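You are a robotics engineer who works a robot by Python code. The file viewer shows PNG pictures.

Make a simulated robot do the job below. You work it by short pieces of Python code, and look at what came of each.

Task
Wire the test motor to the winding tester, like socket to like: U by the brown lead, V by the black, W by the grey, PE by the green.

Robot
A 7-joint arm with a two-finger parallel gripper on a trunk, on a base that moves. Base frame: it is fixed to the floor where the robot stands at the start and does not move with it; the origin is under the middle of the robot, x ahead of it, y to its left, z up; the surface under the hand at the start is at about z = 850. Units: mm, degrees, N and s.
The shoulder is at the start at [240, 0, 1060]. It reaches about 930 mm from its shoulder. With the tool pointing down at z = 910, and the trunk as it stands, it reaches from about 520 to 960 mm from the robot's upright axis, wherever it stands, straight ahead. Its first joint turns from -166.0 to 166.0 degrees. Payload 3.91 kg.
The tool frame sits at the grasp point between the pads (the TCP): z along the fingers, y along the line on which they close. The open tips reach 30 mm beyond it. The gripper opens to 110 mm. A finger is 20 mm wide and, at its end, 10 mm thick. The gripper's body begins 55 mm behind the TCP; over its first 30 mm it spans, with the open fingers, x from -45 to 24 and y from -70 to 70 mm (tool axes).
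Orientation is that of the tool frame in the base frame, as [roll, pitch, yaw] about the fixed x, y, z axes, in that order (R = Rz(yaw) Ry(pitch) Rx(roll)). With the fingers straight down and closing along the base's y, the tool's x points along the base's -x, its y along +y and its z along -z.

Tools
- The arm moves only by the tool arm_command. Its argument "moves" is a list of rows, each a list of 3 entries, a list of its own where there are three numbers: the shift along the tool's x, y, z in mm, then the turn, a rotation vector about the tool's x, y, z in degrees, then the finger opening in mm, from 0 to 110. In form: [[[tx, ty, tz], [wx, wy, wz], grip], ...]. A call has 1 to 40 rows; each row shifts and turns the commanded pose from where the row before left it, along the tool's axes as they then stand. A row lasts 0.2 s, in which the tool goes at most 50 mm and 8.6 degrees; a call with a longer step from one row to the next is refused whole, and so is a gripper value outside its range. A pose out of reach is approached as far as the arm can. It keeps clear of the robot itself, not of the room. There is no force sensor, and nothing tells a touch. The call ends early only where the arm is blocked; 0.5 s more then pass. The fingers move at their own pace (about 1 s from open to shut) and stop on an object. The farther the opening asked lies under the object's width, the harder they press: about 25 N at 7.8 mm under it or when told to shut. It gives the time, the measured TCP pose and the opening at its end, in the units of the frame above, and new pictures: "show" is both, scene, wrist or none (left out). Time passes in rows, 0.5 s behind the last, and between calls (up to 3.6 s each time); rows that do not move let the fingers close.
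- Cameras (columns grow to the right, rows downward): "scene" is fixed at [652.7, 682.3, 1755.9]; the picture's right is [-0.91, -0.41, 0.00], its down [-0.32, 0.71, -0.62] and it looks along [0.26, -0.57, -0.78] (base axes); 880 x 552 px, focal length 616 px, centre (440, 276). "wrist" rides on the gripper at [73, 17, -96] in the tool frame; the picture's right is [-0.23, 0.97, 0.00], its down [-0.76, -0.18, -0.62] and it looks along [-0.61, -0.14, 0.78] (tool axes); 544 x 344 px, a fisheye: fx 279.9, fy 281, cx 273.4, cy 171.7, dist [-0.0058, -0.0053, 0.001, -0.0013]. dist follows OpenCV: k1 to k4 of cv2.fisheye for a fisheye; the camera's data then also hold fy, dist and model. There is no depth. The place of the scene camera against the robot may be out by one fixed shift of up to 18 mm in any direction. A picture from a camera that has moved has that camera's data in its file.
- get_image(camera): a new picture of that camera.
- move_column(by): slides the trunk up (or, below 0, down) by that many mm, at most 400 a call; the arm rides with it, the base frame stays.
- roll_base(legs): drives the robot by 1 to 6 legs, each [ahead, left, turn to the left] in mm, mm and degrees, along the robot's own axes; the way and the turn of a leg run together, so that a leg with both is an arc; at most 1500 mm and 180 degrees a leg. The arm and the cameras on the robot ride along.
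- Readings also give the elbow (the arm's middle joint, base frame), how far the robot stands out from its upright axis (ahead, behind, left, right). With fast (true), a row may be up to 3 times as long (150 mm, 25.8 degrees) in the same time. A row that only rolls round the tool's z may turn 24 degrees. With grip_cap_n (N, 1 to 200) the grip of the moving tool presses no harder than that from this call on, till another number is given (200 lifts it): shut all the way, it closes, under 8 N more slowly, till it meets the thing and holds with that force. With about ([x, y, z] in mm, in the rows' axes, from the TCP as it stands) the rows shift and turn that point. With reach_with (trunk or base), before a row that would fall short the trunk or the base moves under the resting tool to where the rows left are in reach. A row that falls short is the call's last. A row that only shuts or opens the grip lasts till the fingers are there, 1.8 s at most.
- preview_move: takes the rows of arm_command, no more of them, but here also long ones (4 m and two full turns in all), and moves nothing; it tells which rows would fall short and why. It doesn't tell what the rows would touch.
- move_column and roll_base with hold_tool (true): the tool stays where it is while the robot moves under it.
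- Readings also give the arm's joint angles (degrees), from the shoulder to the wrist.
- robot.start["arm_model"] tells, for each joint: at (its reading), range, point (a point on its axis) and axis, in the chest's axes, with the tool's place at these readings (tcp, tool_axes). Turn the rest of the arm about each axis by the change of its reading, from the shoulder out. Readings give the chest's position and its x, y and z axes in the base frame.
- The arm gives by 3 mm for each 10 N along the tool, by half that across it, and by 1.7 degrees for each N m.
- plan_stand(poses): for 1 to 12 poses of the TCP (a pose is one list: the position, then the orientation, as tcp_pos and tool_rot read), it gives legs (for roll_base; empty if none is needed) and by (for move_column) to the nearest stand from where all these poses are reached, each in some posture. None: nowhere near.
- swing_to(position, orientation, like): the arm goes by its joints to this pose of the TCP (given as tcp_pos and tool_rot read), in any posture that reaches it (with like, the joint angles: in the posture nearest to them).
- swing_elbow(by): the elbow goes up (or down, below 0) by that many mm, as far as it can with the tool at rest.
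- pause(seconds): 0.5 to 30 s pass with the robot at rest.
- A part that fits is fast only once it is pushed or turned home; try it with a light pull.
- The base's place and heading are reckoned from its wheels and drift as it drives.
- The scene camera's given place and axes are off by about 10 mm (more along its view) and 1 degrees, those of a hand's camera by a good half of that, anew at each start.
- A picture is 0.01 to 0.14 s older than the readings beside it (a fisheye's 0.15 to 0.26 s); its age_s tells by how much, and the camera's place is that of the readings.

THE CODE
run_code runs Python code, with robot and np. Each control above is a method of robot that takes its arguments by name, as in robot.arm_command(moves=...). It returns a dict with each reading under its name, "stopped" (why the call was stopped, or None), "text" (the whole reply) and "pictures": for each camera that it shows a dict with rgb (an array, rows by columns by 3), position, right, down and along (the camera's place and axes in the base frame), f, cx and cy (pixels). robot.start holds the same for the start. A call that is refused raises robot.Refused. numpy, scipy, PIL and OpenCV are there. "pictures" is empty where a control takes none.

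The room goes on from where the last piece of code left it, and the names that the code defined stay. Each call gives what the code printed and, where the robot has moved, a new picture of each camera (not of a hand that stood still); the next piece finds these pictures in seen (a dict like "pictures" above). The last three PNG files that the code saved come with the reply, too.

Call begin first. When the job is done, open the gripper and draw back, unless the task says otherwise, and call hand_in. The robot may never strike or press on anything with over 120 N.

Request:
begin()

```text
The code runs in /workdir/runs/start0.
t: 0.0
tcp_pos: [541.7, -121.3, 1190.6]
tool_rot: [179.9, -0.1, -180.0]
gripper_width: 109.9
joint angles: [-43.3, 114.9, 50.2, 110.8, 49.3, 113.1, 94.7]
elbow: [489.0, 198.0, 1231.7]
trunk travel left (down, up): [-575.0, 107.0]
robot x, y, heading: [1.4, -0.2, 0.0]
stands out: [588.0, 340.0, 340.0, 340.0]
chest position: [139.0, -0.5, 1061.1]
chest axes: [[1.0, 0.0, 0.0], [0.0, 1.0, 0.0], [0.0, 0.0, 1.0]]
at 0 s; pictures: scene, wrist
```

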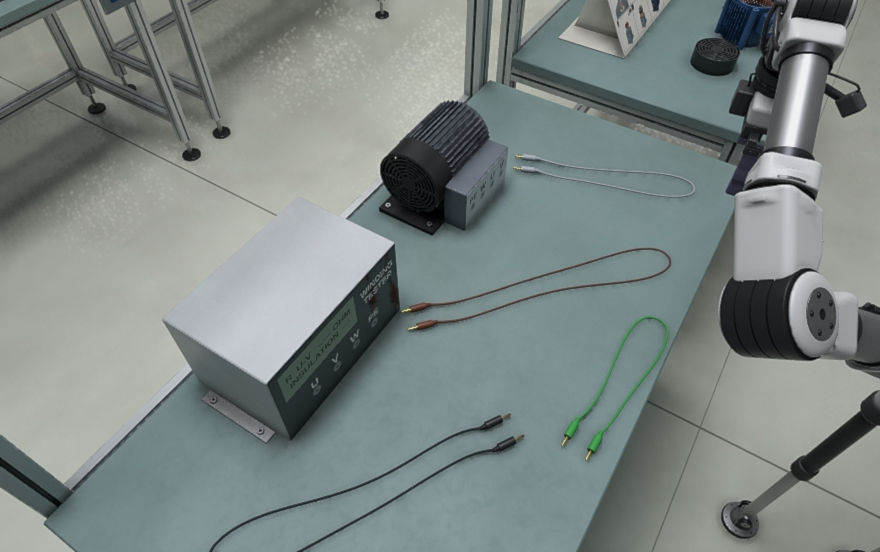

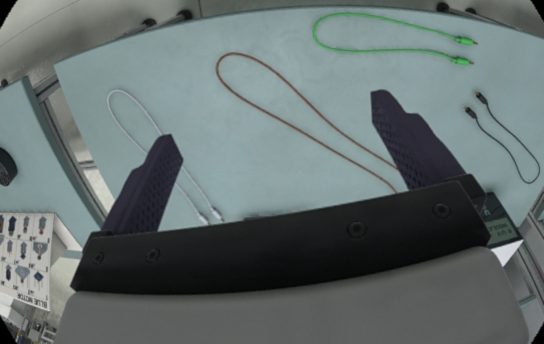

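```python
import pprint
s=robot.start
for k,v in s.items():
    if k!='pictures': print(k, v)
for c,p in s['pictures'].items():
    print(c,{k:v for k,v in p.items() if k!='rgb'})
from PIL import Image
im=Image.fromarray(s['pictures']['scene']['rgb'])
im.crop((240,180,560,460)).resize((1280,1120),Image.LANCZOS).save('a.png')
im.crop((360,80,720,260)).resize((1440,720),Image.LANCZOS).save('b.png')
print([m for m in dir(robot) if not m.startswith('_')])
```

```text
stopped None
text t: 0.0
tcp_pos: [541.7, -121.3, 1190.6]
tool_rot: [179.9, -0.1, -180.0]
gripper_width: 109.9
joint angles: [-43.3, 114.9, 50.2, 110.8, 49.3, 113.1, 94.7]
elbow: [489.0, 198.0, 1231.7]
trunk travel left (down, up): [-575.0, 107.0]
robot x, y, heading: [1.4, -0.2, 0.0]
stands out: [588.0, 340.0, 340.0, 340.0]
chest position: [139.0, -0.5, 1061.1]
chest axes: [[1.0, 0.0, 0.0], [0.0, 1.0, 0.0], [0.0, 0.0, 1.0]]
t 0.0
tcp_pos [541.7, -121.3, 1190.6]
tool_rot [179.9, -0.1, -180.0]
gripper_width 109.9
joint angles [-43.3, 114.9, 50.2, 110.8, 49.3, 113.1, 94.7]
elbow [489.0, 198.0, 1231.7]
trunk travel left (down, up) [-575.0, 107.0]
robot x, y, heading [1.4, -0.2, 0.0]
stands out [588.0, 340.0, 340.0, 340.0]
chest position [139.0, -0.5, 1061.1]
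chest axes [[1.0, 0.0, 0.0], [0.0, 1.0, 0.0], [0.0, 0.0, 1.0]]
arm_model {'at': [-43.29, 114.91, 50.17, 110.79, 49.28, 113.14, 94.65], 'range': [[-164.0, 164.0], [-66.0, 124.0], [-147.0, 147.0], [2.0, 147.0], [-164.0, 164.0], [-115.0, 115.0], [-172.0, 172.0]], 'point': [[100.0, 0.0, 100.0], [100.0, 0.0, 0.0], [171.3, 67.2, 45.5], [349.3, 197.6, 172.1], [383.8, 103.3, 238.6], [402.0, -121.0, 335.0], [402.0, -121.1, 265.0]], 'axis': [[0.0, 0.0, -1.0], [0.6856, -0.7279, 0.0], [0.6602, 0.6219, 0.4211], [0.6746, -0.2445, -0.6966], [0.0743, -0.9163, 0.3936], [0.9967, 0.081, 0.0003], [0.0004, -0.0006, -1.0]], 'slides': [False, False, False, False, False, False, False], 'tcp': [402.1, -121.2, 130.0], 'tool_axes': [[-1.0, 0.0002, -0.0004], [0.0002, 1.0, -0.0006], [0.0004, -0.0006, -1.0]]}
scene {'position': array([ 652.7,  682.3, 1755.9]), 'right': array([-0.9112, -0.412 ,  0.    ]), 'down': array([-0.3218,  0.7118, -0.6243]), 'along': array([ 0.2572, -0.5688, -0.7812]), 'f': 616.5, 'cx': 440.0, 'cy': 276.0, 'age_s': 0.077}
wrist {'position': array([ 468.1, -103.7, 1285.4]), 'right': array([ 2.282e-01,  9.736e-01, -4.000e-04]), 'down': array([ 0.762 , -0.1784,  0.6225]), 'along': array([ 0.606 , -0.1423, -0.7827]), 'f': 279.9, 'cx': 273.4, 'cy': 171.7, 'fy': 281.0, 'dist': array([-0.0058, -0.0053,  0.001 , -0.0013]), 'model': 'fisheye', 'age_s': 0.198}
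['Refused', 'start']
at 0 s; pictures: a.png, b.png
```

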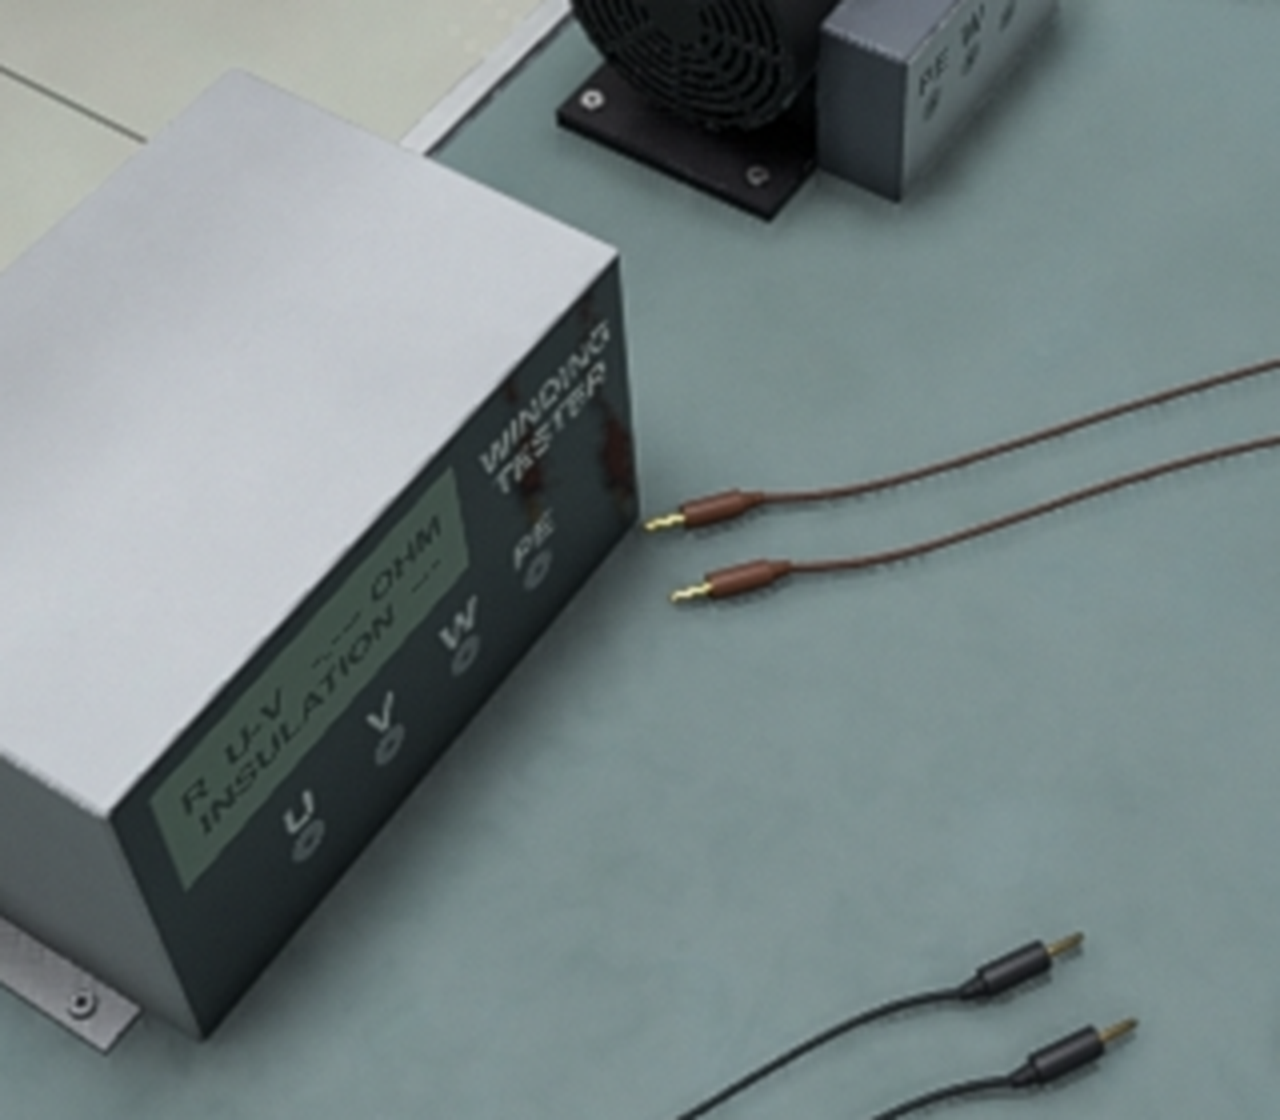

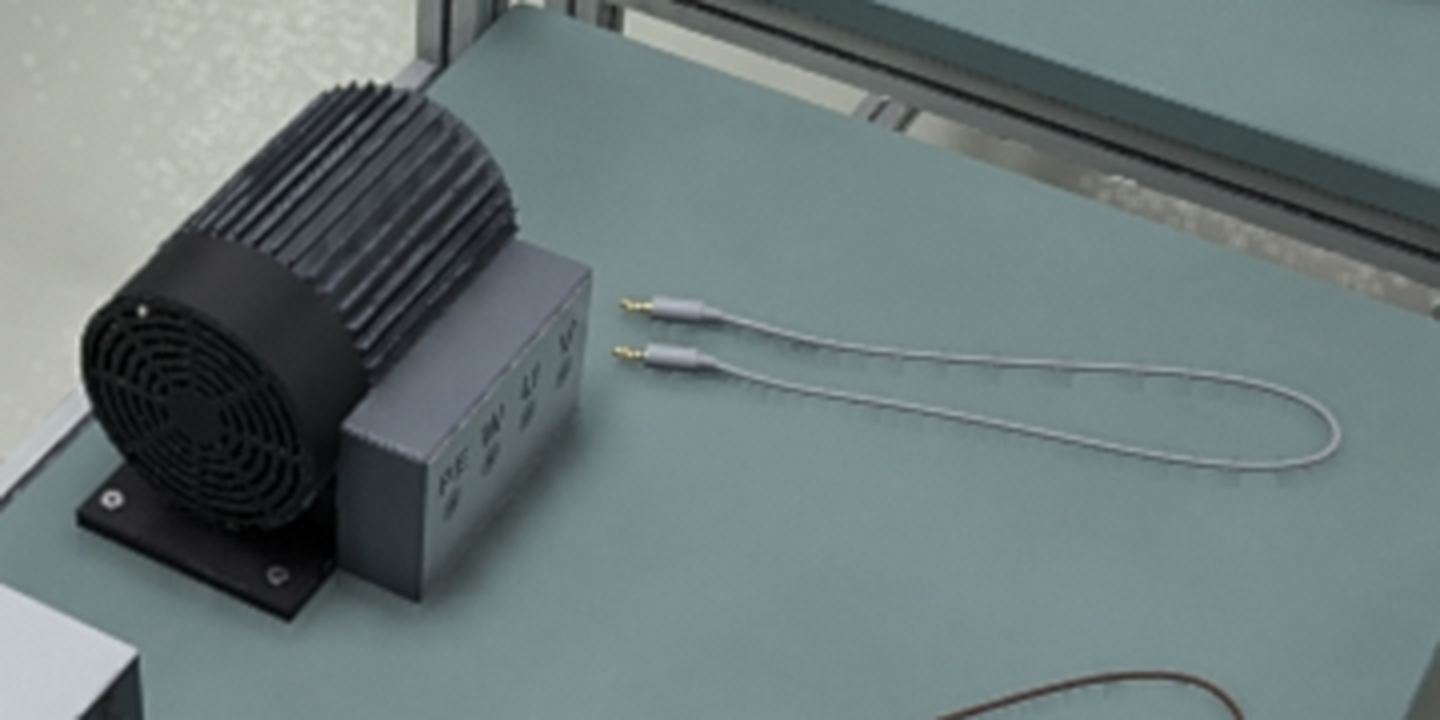

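```python
import cv2, time
from scipy.spatial.transform import Rotation as Rot
from PIL import Image, ImageDraw
np.set_printoptions(precision=2,suppress=True,linewidth=150)
def ray(p,u,v):
    if p.get('model')=='fisheye':
        x=(u-p['cx'])/p['f']; y=(v-p['cy'])/p['fy']; td=np.hypot(x,y); th=td; k=p['dist']
        for _ in range(10): th=td/(1+k[0]*th**2+k[1]*th**4+k[2]*th**6+k[3]*th**8)
        s=np.sin(th)/max(td,1e-9); d=np.array([x*s,y*s,np.cos(th)])
    else:
        d=np.array([(u-p['cx'])/p['f'],(v-p['cy'])/p['f'],1.])
    d=d[0]*np.array(p['right'])+d[1]*np.array(p['down'])+d[2]*np.array(p['along'])
    return np.array(p['position'],float),d/np.linalg.norm(d)
def proj(p,X):
    X=np.asarray(X,float); d=X-np.array(p['position'])
    x=d@np.array(p['right']); y=d@np.array(p['down']); z=d@np.array(p['along'])
    if p.get('model')=='fisheye':
        r=np.hypot(x,y); th=np.arctan2(r,z); k=p['dist']
        td=th*(1+k[0]*th**2+k[1]*th**4+k[2]*th**6+k[3]*th**8); s=td/np.maximum(r,1e-9)
        return np.stack([p['cx']+p['f']*x*s,p['cy']+p['fy']*y*s],-1)
    return np.stack([p['cx']+p['f']*x/z,p['cy']+p['f']*y/z],-1)
def onz(p,u,v,z):
    o,d=ray(p,u,v); return o+d*(z-o[2])/d[2]
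def onplane(p,u,v,P,n):
    o,d=ray(p,u,v); return o+d*((np.array(P)-o)@n)/(d@n)
S0=robot.start['pictures']['scene']; W0=robot.start['pictures']['wrist']
for n,(u,v) in dict(tbl=(291,439),tbr=(400,310),mbl=(465,230),br1=(403,311),br1b=(430,305),br2=(408,330),br2b=(437,322),brl=(670,258),gy1=(515,156),gy1b=(540,159),gy2=(514,168),gy2b=(540,170),gyl=(694,188),gn1=(562,445),gn1b=(578,420),gn2=(587,460),gn2b=(602,432),gnl=(655,318),bk1=(510,414),bk1b=(481,428),bk2=(523,436),bk2b=(495,449),bkl=(210,550),e1=(735,165),e2=(580,550),e3=(490,82),e4=(45,522)).items():
    print(n,onz(S0,u,v,853))
A=onz(S0,291,439,850);B=onz(S0,400,310,850);n=np.cross(B-A,[0,0,1]);n/=np.linalg.norm(n);print(n)
for u,v in [(317,390),(337,366),(356,344),(374,322),(267,384),(395,244)]: print(onplane(S0,u,v,A,n))
A=onz(S0,465,230,850)
for u,v in [(473,205),(482,195),(492,184),(501,173),(467,196),(508,147)]: print(onplane(S0,u,v,A,n))
Image.fromarray(W0['rgb']).resize((1632,1032),Image.LANCZOS).save('a.png')
```

```text
tbl [1027.06  414.15  853.  ]
tbr [983.22 125.69 853.  ]
mbl [ 952.91 -102.61  853.  ]
br1 [977.33 125.44 853.  ]
br1b [938.8   93.45 853.  ]
br2 [951.16 158.34 853.  ]
br2b [911.89 122.   853.  ]
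brl [ 565.9  -197.31  853.  ]
gy1 [ 938.74 -354.44  853.  ]
gy1b [ 884.95 -367.73  853.  ]
gy2 [ 927.13 -316.17  853.  ]
gy2b [ 873.42 -333.36  853.  ]
gyl [ 558.4  -413.76  853.  ]
gn1 [641.96 250.72 853.  ]
gn1b [631.34 200.41 853.  ]
gn2 [600.33 258.07 853.  ]
gn2b [591.49 204.55 853.  ]
gnl [562.27 -45.51 853.  ]
bk1 [732.8  234.99 853.  ]
bk1b [765.92 276.09 853.  ]
bk2 [701.53 261.56 853.  ]
bk2b [733.52 299.18 853.  ]
bkl [1040.01  598.09  853.  ]
e1 [ 489.51 -524.77  853.  ]
e2 [573.6 387.2 853. ]
e3 [1092.09 -593.43  853.  ]
e4 [1277.19  664.07  853.  ]
[-0.99  0.15  0.  ]
[1017.36  341.2   894.31]
[1009.88  292.01  896.27]
[1002.47  243.24  896.24]
[995.01 194.21 899.15]
[1028.14  412.15 1023.51]
[ 984.04  121.98 1027.07]
[ 949.83 -132.07  897.38]
[ 944.59 -166.54  896.25]
[ 938.57 -206.19  894.62]
[ 933.03 -242.59  896.51]
[ 953.67 -106.81  942.41]
[ 930.02 -262.42  950.59]
at 0 s; pictures: a.png
```

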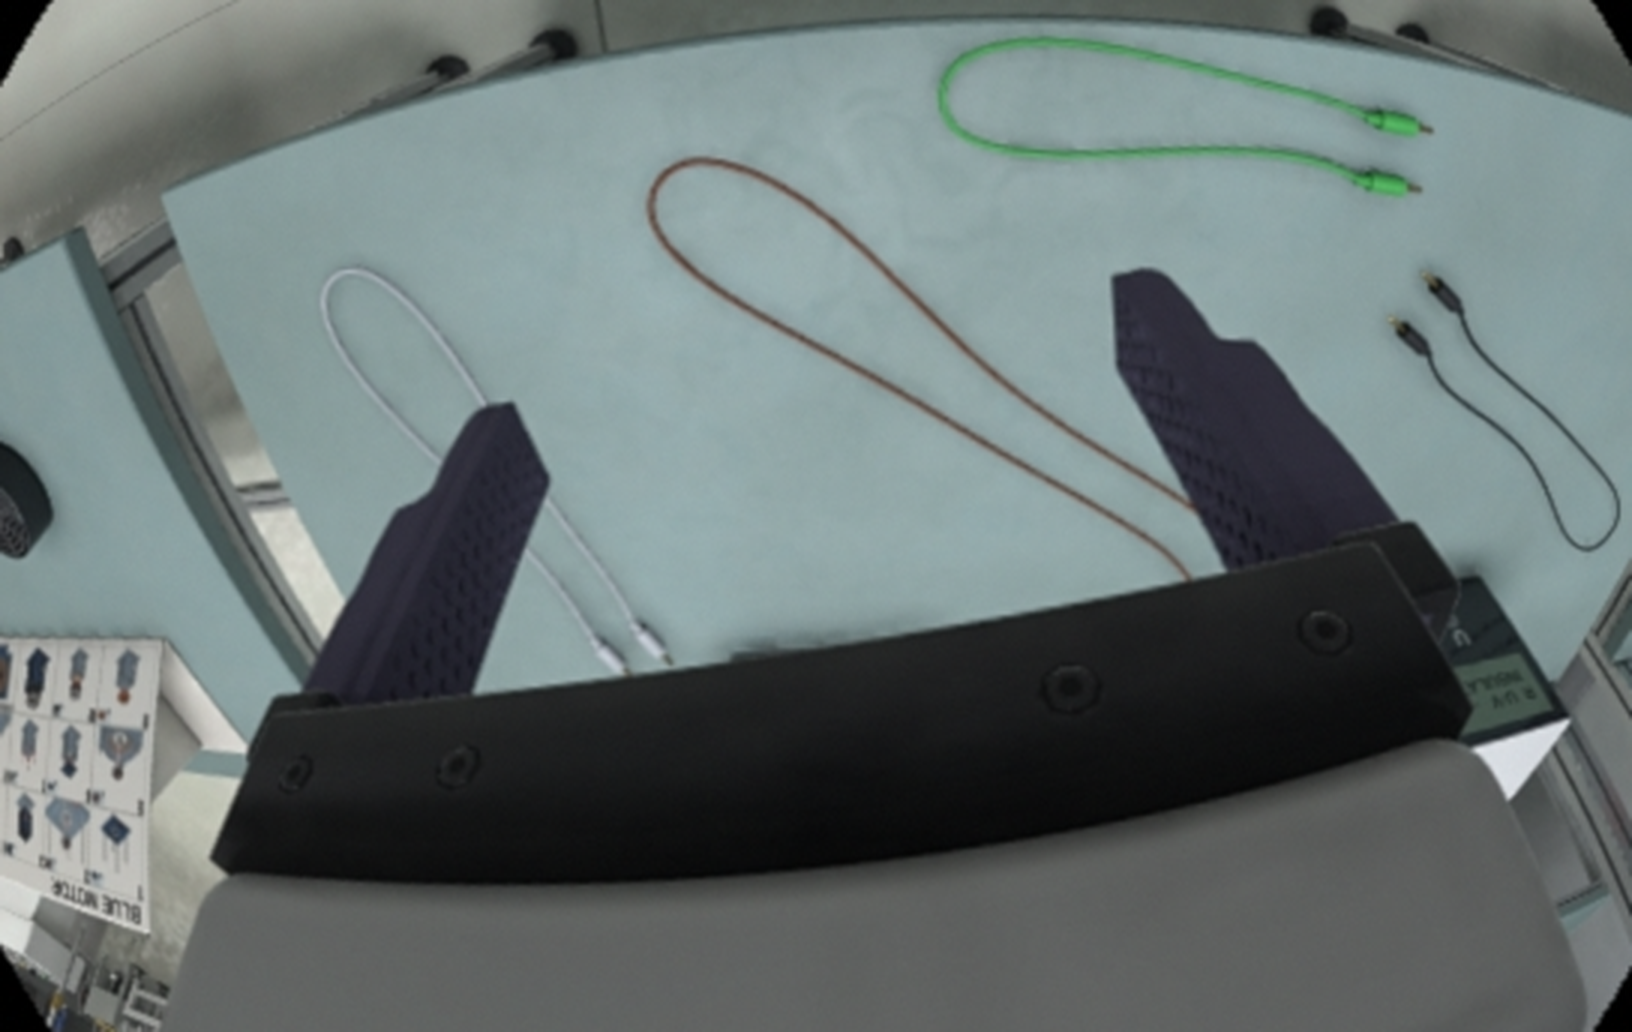

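```python
AM=robot.start['arm_model']
def Rof(rpy): return Rot.from_euler('xyz',rpy,degrees=True).as_matrix()
def rpyof(R): return Rot.from_matrix(R).as_euler('xyz',degrees=True).tolist()
def Rt(yaw,th,top=False):
    y=np.radians(yaw);t=np.radians(th)
    f=np.array([np.cos(y),np.sin(y),0]);l=np.array([-np.sin(y),np.cos(y),0]);k=np.array([0,0,1.])
    z=np.sin(t)*f-np.cos(t)*k; yy=-l if top else l
    return np.stack([np.cross(yy,z),yy,z],1)
def fk(q,pts=False):
    R=np.eye(3);t=np.zeros(3);P=[]
    for i in range(7):
        a=np.array(AM['axis'][i]);p=np.array(AM['point'][i]);P.append(R@p+t)
        Ri=Rot.from_rotvec(a/np.linalg.norm(a)*np.radians(q[i]-AM['at'][i])).as_matrix()
        t=t+R@(p-Ri@p);R=R@Ri
    o=(R@np.array(AM['tcp'])+t,R@np.array(AM['tool_axes']).T)
    return o+(np.array(P),) if pts else o
print(fk(AM['at'],True))
P=fk(AM['at'],True)[2]
print(np.linalg.norm(P[3]-P[1]),np.linalg.norm(P[5]-P[3]))
last=robot.start
for top,th in [(False,30),(True,45)]:
    poses=[[985,345,912]+rpyof(Rt(-8,th,top)),[905,-240,912]+rpyof(Rt(-8,th,top))]
    print(top,robot.plan_stand(poses=poses)['text'])
    poses+= [[595,210,875]+rpyof(Rt(79,th,top)),[725,290,875]+rpyof(Rt(-129,th,top)),[880,-360,875]+rpyof(Rt(14,th,top))]
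    print(top,robot.plan_stand(poses=poses)['text'])
im.crop((700,0,880,220)).resize((900,1100),Image.LANCZOS).save('a.png')
```

```text
(array([ 402.1, -121.2,  130. ]), array([[-1.,  0.,  0.],
       [ 0.,  1., -0.],
       [-0., -0., -1.]]), array([[ 100. ,    0. ,  100. ],
       [ 100. ,    0. ,    0. ],
       [ 171.3,   67.2,   45.5],
       [ 349.3,  197.6,  172.1],
       [ 383.8,  103.3,  238.6],
       [ 402. , -121. ,  335. ],
       [ 402. , -121.1,  265. ]]))
361.68309332895285 361.6900053913572
False legs: [[150.0, 75.0, 0.0]]
by: 0.0
False legs: [[150.0, 0.0, 0.0]]
by: -200.0
True legs: [[150.0, 0.0, 0.0]]
by: 0.0
True legs: [[75.0, 75.0, 0.0], [0.0, 0.0, 15.0]]
by: 0.0
at 0 s; pictures: scene, wrist, a.png
```

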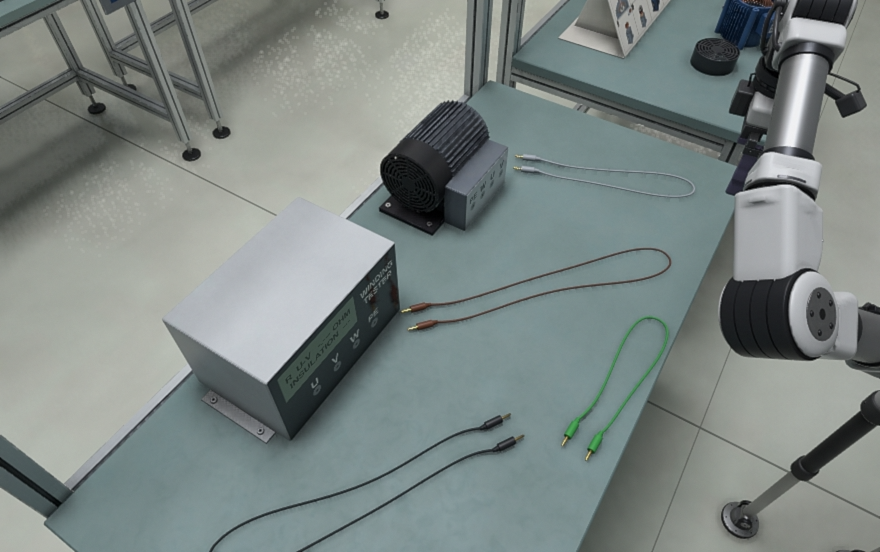

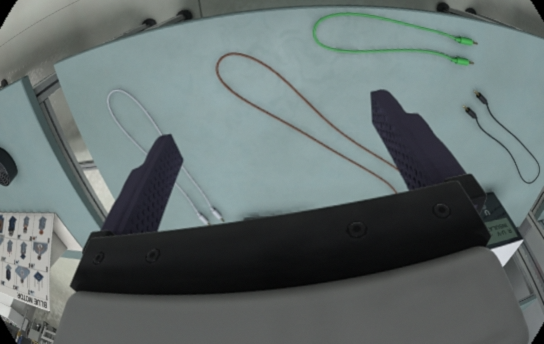

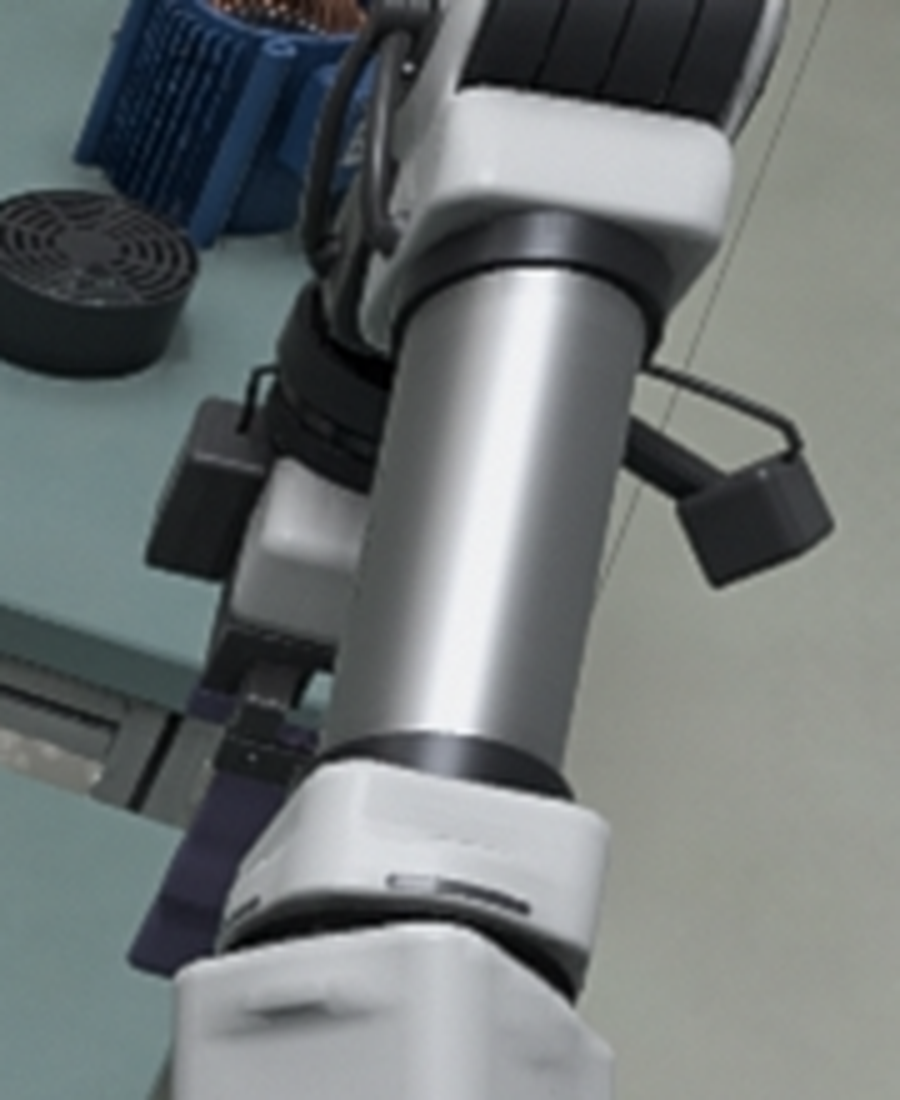

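```python
from scipy.optimize import least_squares
LO=np.array(AM['range'])[:,0];HI=np.array(AM['range'])[:,1]
def ik(p,R,chest,hd=0,q0=None,marg=8):
    Rh=Rot.from_euler('z',hd,degrees=True).as_matrix()
    pc=Rh.T@(np.array(p)-np.array(chest));Rc=Rh.T@R
    q0=np.array(AM['at'] if q0 is None else q0,float)
    def f(q):
        a,b=fk(q); return np.r_[(a-pc),Rot.from_matrix(b@Rc.T).as_rotvec()*300,(q-q0)*0.01]
    r=least_squares(f,np.clip(q0,LO+marg+.1,HI-marg-.1),bounds=(LO+marg,HI-marg),max_nfev=60)
    return r.x,np.linalg.norm(r.fun[:6]),Rh@fk(r.x,True)[2][3]+chest
T={'tU':([985,345,912],-8),'mV':([905,-240,912],-8),'gn':([595,210,875],79),'gn2':([635,210,875],79),'bk':([725,290,875],-129),'gy':([880,-360,875],14),'br':([930,100,875],40)}
for b in [(70,50,1140),(120,50,1140)]:
    print(b)
    for k,(p,y) in T.items():
        q,e,el=ik(p,Rt(y,28),np.array([139+b[0],b[1],b[2]]))
        print(k,q.round(0),round(e,1),el.round(0))
```

```text
(70, 50, 1140)
tU [-61.  98. 109.  75.  90.  44. 164.] 53.6 [ 514.  346. 1176.]
mV [-14.  91.  98.  86. 115.  72. 110.] 0.0 [ 667.  103. 1139.]
gn [-77. 103. 113. 139. 114.  89.  36.] 25.6 [ 419.  388. 1206.]
gn2 [-79.  93. 107. 138. 119.  98.  41.] 0.0 [ 409.  397. 1148.]
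bk [-68. 116. 139. 103. 156. -39. 164.] 283.1 [ 455.  353. 1274.]
gy [ 11.  88. 101.  63. 115.  79.  87.] 0.0 [ 655.  -53. 1122.]
br [-44.  90. 102.  91. 119.  78.  86.] 0.0 [ 593.  274. 1132.]
(120, 50, 1140)
tU [-67.  99. 109.  84.  90.  44. 164.] 40.3 [ 528.  367. 1186.]
mV [-17.  91.  98.  97. 118.  75. 102.] 0.0 [ 714.  119. 1141.]
gn [-78. 105. 116. 139. 112.  86.  36.] 64.7 [ 466.  387. 1218.]
gn2 [-77. 104. 114. 139. 113.  87.  35.] 33.5 [ 471.  386. 1215.]
bk [-71. 116. 139. 109. 156. -35. 164.] 293.8 [ 491.  359. 1274.]
gy [  8.  89. 101.  75. 116.  84.  78.] 0.0 [ 710.  -36. 1124.]
br [-49.  90. 103. 103. 121.  81.  81.] 0.0 [ 620.  301. 1134.]
at 0 s; pictures: none, as the robot has not moved
```

```python
AX=np.array(AM['axis']);AX/=np.linalg.norm(AX,axis=1)[:,None];PT=np.array(AM['point']);Q0=np.array(AM['at'])
def skew(a): return np.array([[0,-a[2],a[1]],[a[2],0,-a[0]],[-a[1],a[0],0]])
KK=[skew(a) for a in AX];K2=[k@k for k in KK]
def fk2(q):
    R=np.eye(3);t=np.zeros(3);P=[];A=[]
    for i in range(7):
        P.append(R@PT[i]+t);A.append(R@AX[i]);an=np.radians(q[i]-Q0[i])
        Ri=np.eye(3)+np.sin(an)*KK[i]+(1-np.cos(an))*K2[i]
        t=t+R@(PT[i]-Ri@PT[i]);R=R@Ri
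    return R@np.array(AM['tcp'])+t,R@np.array(AM['tool_axes']).T,np.array(P),np.array(A)
def ik2(p,R,chest,q0,hd=0,marg=6,it=60):
    Rh=Rot.from_euler('z',hd,degrees=True).as_matrix()
    pc=Rh.T@(np.array(p)-np.array(chest));Rc=Rh.T@R;q=np.array(q0,float)
    for _ in range(it):
        a,b,P,A=fk2(q);e=np.r_[pc-a,Rot.from_matrix(Rc@b.T).as_rotvec()*300]
        if np.linalg.norm(e)<0.5: break
        J=np.r_[np.cross(A,a-P).T,A.T*300]
        dq=np.degrees(J.T@np.linalg.solve(J@J.T+100*np.eye(6),e));dq*=min(1,20/abs(dq).max())
        q=np.clip(q+dq,LO+marg,HI-marg)
    return q,np.linalg.norm(e),Rh@P[3]+chest
rng=np.random.default_rng(0)
def sols(p,R,chest,n=60,hd=0):
    o=[]
    for _ in range(n):
        q,e,el=ik2(p,R,chest,rng.uniform(LO,HI),hd)
        if e<1:o.append((q,el,np.minimum(q-LO,HI-q).min()))
    return o
t0=time.time()
for b in [(100,50,1120)]:
    for k,(p,y) in T.items():
        o=sols(p,Rt(y,28),np.array([139+b[0],b[1],b[2]]))
        print(k,len(o));g={}
        for q,el,m in o:
            key=(q[1]>0,q[2]>0,q[5]>0,el[1]>p[1])
            if key not in g or el[2]+2*m>g[key][1][2]+2*g[key][2]: g[key]=(q,el,m)
        for q,el,m in g.values():
            if el[2]>1000: print('   ',q.round(0),el.round(0),round(m))
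print(time.time()-t0)
```

```text
tU 23
    [ -51.  115.  140.   70.   29.   33. -156.] [ 570.  296. 1250.] 7
    [  -3.  111. -129.   70.  -84.   56. -100.] [ 681.   95. 1228.] 13
    [ -50.  116.  141.   69. -152.  -33.   24.] [ 571.  294. 1251.] 6
    [-64.  81.  80.  70. -79. -67.   4.] [ 529.  353. 1066.] 43
    [   0.  106. -120.   70.   88.  -62.   80.] [ 690.   78. 1204.] 18
mV 30
    [ -6. 118. 126.  93. -88. -48. -81.] [ 668.   54. 1271.] 6
    [  76.   97. -101.   93.   83.  -54.   29.] [ 459. -289. 1157.] 27
    [ -6. 118. 126.  93.  92.  48.  99.] [ 668.   54. 1271.] 6
    [  72.  109. -114.   93.  -85.   41. -150.] [ 476. -267. 1226.] 15
gn 0
gn2 0
bk 24
    [  -0.  114. -128.   92.  129.  -81. -160.] [ 676.   78. 1248.] 10
    [ -75.  108.  119.   92. -133.  -78.  129.] [ 461.  377. 1215.] 16
    [  -4.  118. -134.   92.  -45.   77.   16.] [ 666.   97. 1267.] 6
    [-67. 118. 134.  92.  32.  70. -41.] [ 493.  342. 1267.] 6
gy 31
    [  10.   96.  109.   71.  -74.  -77. -100.] [ 686.  -48. 1147.] 28
    [  67.  112. -138.   71.  158.  -36.  -50.] [ 495. -258. 1229.] 6
    [ 20. 111. 136.  71.  82.  60.  78.] [ 655.  -92. 1225.] 11
    [  66.  113. -141.   71.  -17.   36.  127.] [ 500. -253. 1234.] 6
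br 28
    [  42.  113. -123.   99.  108.  -29.    7.] [ 612. -152. 1243.] 11
    [ -35.  118.  130.   99.  -83.  -53. -106.] [ 624.  215. 1269.] 6
    [-35. 118. 130.  99.  97.  53.  74.] [ 624.  215. 1269.] 6
13.771886825561523
at 0 s; pictures: none, as the robot has not moved
```

```python
def brief(r):
    print({k:r[k] for k in ['t','tcp_pos','tool_rot','gripper_width','joint angles','elbow','robot x, y, heading','chest position','stopped'] if k in r})
last=robot.move_column(by=60);brief(last)
last=robot.roll_base(legs=[[100,50,0]]);brief(last)
p=[800,150,1050];R=Rt(-8,28)
q,e,el=ik2(p,R,np.array(last['chest position']),[-40,90,95,90,-79,-67,-40]);print(q,e,el)
try:
    last=robot.swing_to(position=p,orientation=rpyof(R),like=q.tolist());print(last['text'])
except robot.Refused as ex: print('refused',ex)
```

```text
{'t': 1.3, 'tcp_pos': [542.9, -121.7, 1248.6], 'tool_rot': [179.9, -0.1, -180.0], 'gripper_width': 109.9, 'joint angles': [-43.3, 114.7, 50.2, 111.0, 49.4, 113.1, 94.6], 'elbow': [490.6, 197.8, 1293.4], 'robot x, y, heading': [1.4, -0.2, 0.0], 'chest position': [140.5, -0.4, 1120.7], 'stopped': None}
{'t': 2.8, 'tcp_pos': [642.7, -71.4, 1249.2], 'tool_rot': [179.9, -0.1, -180.0], 'gripper_width': 109.9, 'joint angles': [-43.3, 114.8, 50.2, 110.9, 49.4, 113.1, 94.6], 'elbow': [590.7, 248.5, 1290.9], 'robot x, y, heading': [96.9, 50.8, 0.3], 'chest position': [240.9, 50.4, 1121.1], 'stopped': None}
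[-81.56 101.61  77.76 124.74 -89.16 -71.02 -39.35] 0.030836744063233494 [ 426.56  392.63 1200.83]
t: 7.7
tcp_pos: [799.7, 151.3, 1049.5]
tool_rot: [-179.9, 27.8, 171.8]
gripper_width: 109.9
joint angles: [-80.8, 99.2, 76.0, 124.2, -88.5, -74.0, -38.7]
elbow: [427.6, 396.0, 1184.0]
trunk travel left (down, up): [-635.0, 47.0]
robot x, y, heading: [97.4, 51.0, 0.3]
stands out: [731.0, 340.0, 415.0, 340.0]
chest position: [240.1, 49.9, 1116.3]
chest axes: [[1.0, -0.0002, 0.0001], [0.0002, 1.0, 0.0], [-0.0001, 0.0, 1.0]]
at 8 s; pictures: scene, wrist
```

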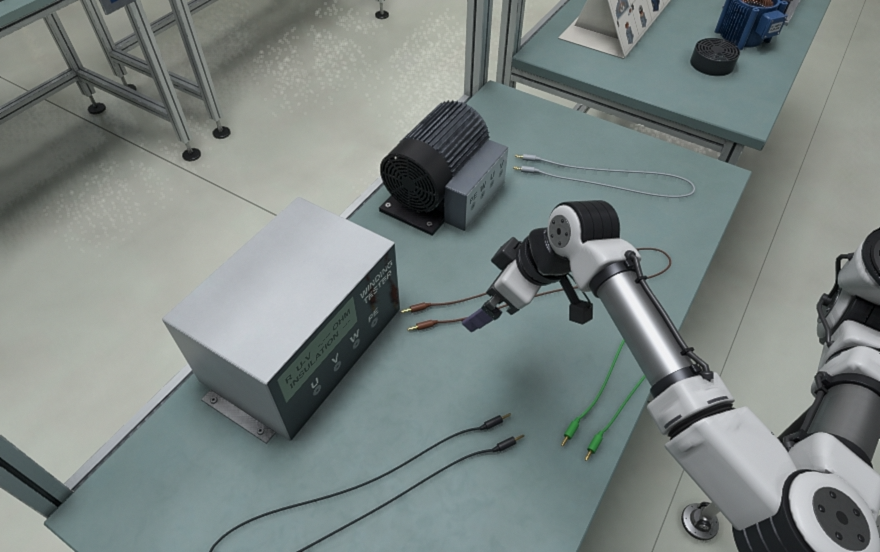

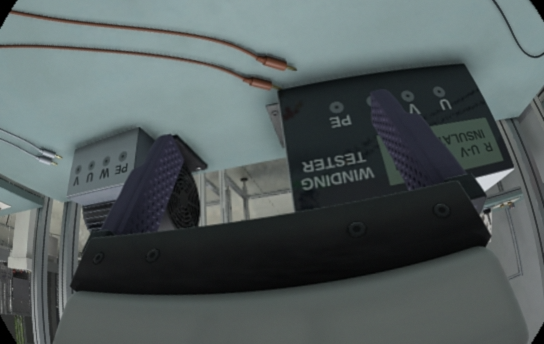

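```python
LOG=[]
cmd={'p':np.array(last['tcp_pos']),'R':Rof(last['tool_rot']),'g':110}
def pose(r=None):
    r=r or last; return np.array(r['tcp_pos']),Rof(r['tool_rot'])
def resync():
    cmd['p'],cmd['R']=pose()
def mkrows(way,g=None,step=30,ang=6):
    p0,R0=cmd['p'].copy(),cmd['R'].copy();rows=[];g=cmd['g'] if g is None else g
    for p1,R1 in way:
        p1=np.array(p1,float);R1=R0 if R1 is None else R1
        w=Rot.from_matrix(R0.T@R1).as_rotvec()
        n=int(max(1,np.ceil(np.linalg.norm(p1-p0)/step),np.ceil(np.degrees(np.linalg.norm(w))/ang)))
        for i in range(n):
            Ri=R0@Rot.from_rotvec(w*i/n).as_matrix()
            rows.append([(Ri.T@(p1-p0)/n).tolist(),np.degrees(w/n).tolist(),float(g)])
        p0,R0=p1,R1
    return rows,p0,R0,g
def go(p,R=None,g=None,step=30,ang=6,via=(),hold=1,quiet=False,**kw):
    global last
    rows,p1,R1,g=mkrows(list(via)+[(p,R)],g,step,ang)
    rows+=[[[0,0,0],[0,0,0],float(g)]]*hold
    for i in range(0,len(rows),40):
        last=robot.arm_command(moves=rows[i:i+40],**kw)
        if last['stopped']: print('STOPPED',last['stopped']);break
    cmd.update(p=p1,R=R1,g=g)
    pm,Rm=pose()
    if not quiet or last['stopped']: print('at',pm,'err',pm-p1,'rot',np.degrees(Rot.from_matrix(Rm@R1.T).as_rotvec()),'w',last['gripper_width'],'q',np.round(last['joint angles']).astype(int),'elz',last['elbow'][2])
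    if last['stopped']: resync(); raise RuntimeError('stopped')
    return last
def grip(g,**kw):
    global last
    last=robot.arm_command(moves=[[[0,0,0],[0,0,0],float(g)]],**kw);cmd['g']=g
    print('grip',last['gripper_width'],last['stopped'])
def snap(tag='',scene=False):
    r=robot.get_image(camera='wrist');w=r['pictures']['wrist']
    p,R=pose(r if 'tcp_pos' in r else last)
    e=dict(w=w,p=p,R=R,tag=tag,g=last['gripper_width'])
    if scene: e['s']=robot.get_image(camera='scene')['pictures']['scene']
    LOG.append(e);return e
def sheet(ims,name,cols=2,sc=1.5):
    h,w=ims[0].shape[:2];W,H=int(w*sc),int(h*sc);rows=(len(ims)+cols-1)//cols
    S=Image.new('RGB',(W*cols,H*rows))
    for i,a in enumerate(ims): S.paste(Image.fromarray(a).resize((W,H),Image.LANCZOS),((i%cols)*W,(i//cols)*H))
    S.save(name)
print(robot.get_image(camera='wrist').keys())
snap('t')
for p,y,th in [([880,260,980],-8,28),([915,265,935],-8,28),([910,320,945],-25,25),([900,220,960],15,20)]:
    go(p,Rt(y,th),hold=2);snap('t',True)
sheet([e['w']['rgb'] for e in LOG[1:]],'a.png')
```

```text
dict_keys(['stopped', 'text', 'taken', 'pictures'])
at [878.8 260.7 981.5] err [-1.2  0.7  1.5] rot [ 0.25 -0.14  0.04] w 109.9 q [-79  92  85 104 -84 -68 -19] elz 1131.3
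at [915.5 264.6 935.4] err [ 0.5 -0.4  0.4] rot [ 0.25 -0.14  0.14] w 109.9 q [-74  88  88  97 -80 -65 -17] elz 1101.6
at [909.8 319.2 943.6] err [-0.2 -0.8 -1.4] rot [-0.   -0.22  0.04] w 109.9 q [-74  86  85  85 -92 -70  15] elz 1102.5
at [899.  219.2 960.3] err [-1.  -0.8  0.3] rot [ 0.4  -0.41  0.2 ] w 109.9 q [-67  92  89 101 -77 -77 -50] elz 1147.4
at 13 s; pictures: scene, wrist, a.png
```

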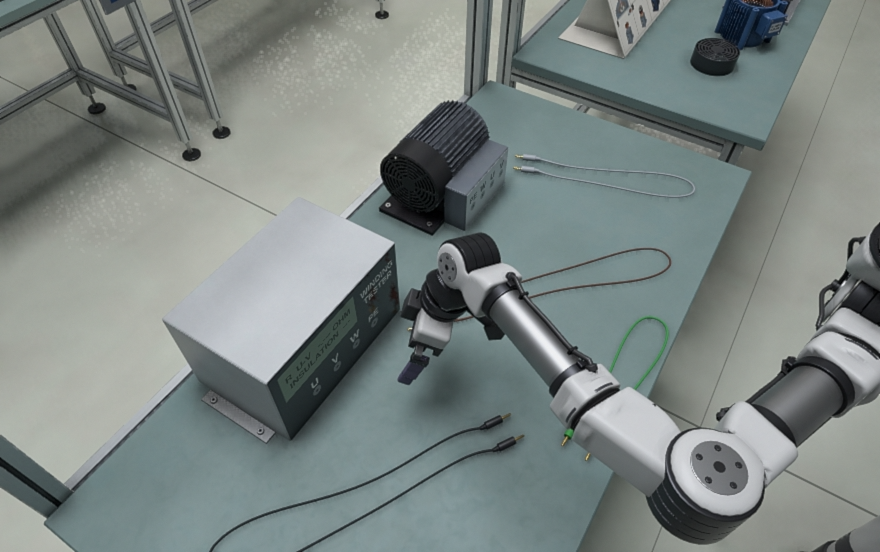

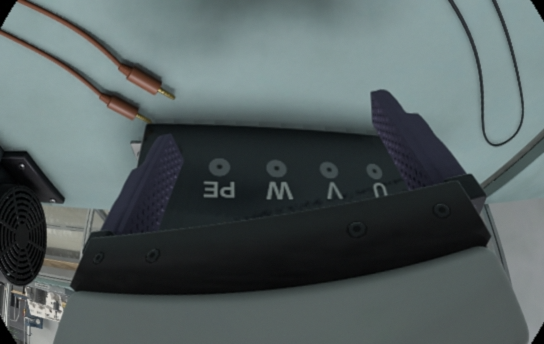

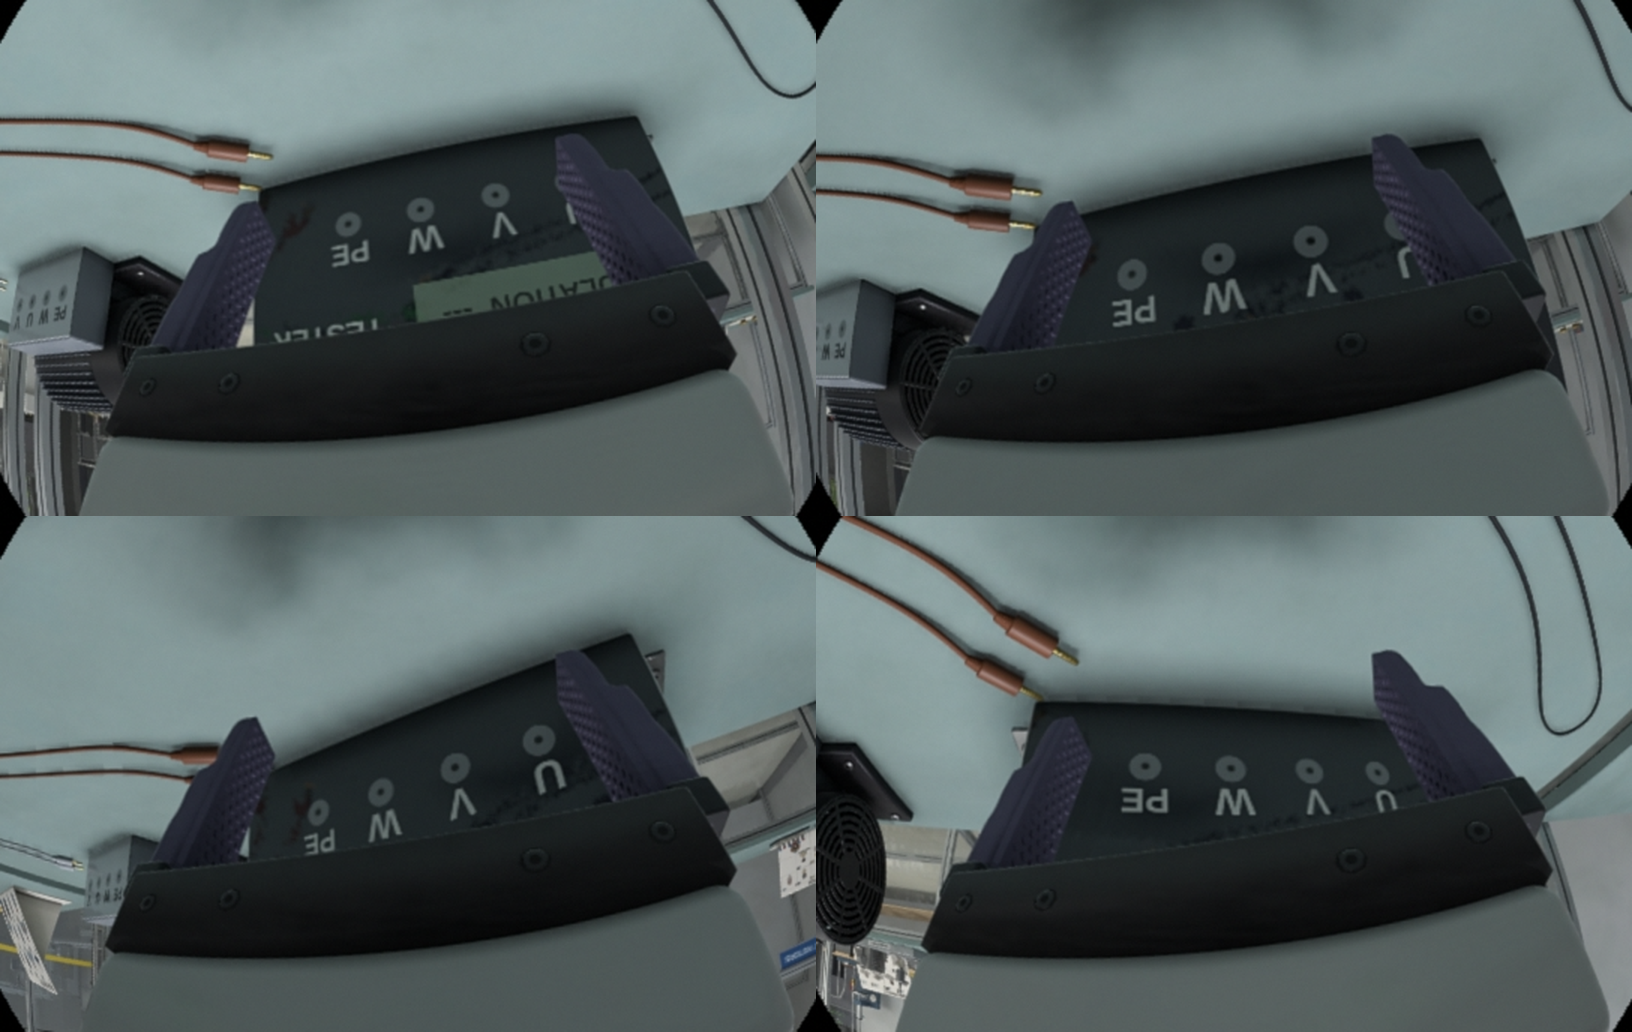

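```python
def tri(rays):
    A=np.zeros((3,3));b=np.zeros(3)
    for o,d in rays:
        M=np.eye(3)-np.outer(d,d);A+=M;b+=M@o
    X=np.linalg.solve(A,b);return X,np.array([np.linalg.norm(np.cross(X-o,d)) for o,d in rays])
ob={'tPE':{1:(348,224),2:(1132-816,275),3:(318,812-516),4:(1145-816,767-516)},'tW':{1:(420,209),2:(1218-816,258),3:(381,792-516),4:(1231-816,769-516)},'tV':{1:(495,195),2:(1310-816,241),3:(455,767-516),4:(1309-816,772-516)},'tU':{3:(538,740-516),4:(1377-816,773-516)}}
SK={}
for k,v in ob.items():
    X,r=tri([ray(LOG[i]['w'],(u+.5)/1.5-.5,(w+.5)/1.5-.5) for i,(u,w) in v.items()]);SK[k]=X;print(k,X,r)
go([880,200,1000],Rt(-8,15),hold=2);snap('t',True)
go([820,-170,980],Rt(-8,28),hold=2,step=40);snap('m',True)
for p,y,th in [([865,-185,930],-8,28),([860,-140,940],-30,25),([850,-230,950],15,20)]:
    go(p,Rt(y,th),hold=2);snap('m',True)
sheet([e['w']['rgb'] for e in LOG[6:]],'a.png')
```

```text
tPE [994.97 183.65 895.85] [0.92 1.25 1.42 1.24]
tW [1002.24  232.67  895.45] [1.03 1.2  0.98 1.16]
tV [1009.89  281.62  895.09] [0.96 1.35 1.16 1.33]
tU [1016.38  331.23  895.22] [0.57 0.57]
at [ 880.9  198.6 1000.4] err [ 0.9 -1.4  0.4] rot [ 0.1  -0.01  0.03] w 109.9 q [-68  94  83 100 -88 -82 -25] elz 1157.6
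at [ 823.9 -171.8  980.5] err [ 3.9 -1.8  0.5] rot [-0.1  -0.09  0.25] w 109.9 q [-30  96  89 116 -68 -83 -80] elz 1168.9
at [ 867.4 -187.1  930.6] err [ 2.4 -2.1  0.6] rot [-0.1  -0.09  0.25] w 109.9 q [-26  91  94 106 -63 -79 -77] elz 1133.7
at [ 862.4 -140.8  942.3] err [ 2.4 -0.8  2.3] rot [-0.23 -0.21  0.06] w 109.9 q [-37  91  91 110 -72 -71 -46] elz 1131.9
at [ 851.7 -230.8  949.8] err [ 1.7 -0.8 -0.2] rot [-0.18 -0.05  0.23] w 109.9 q [-14  93  90  96 -73 -92 -97] elz 1140.3
at 22 s; pictures: scene, wrist, a.png
```

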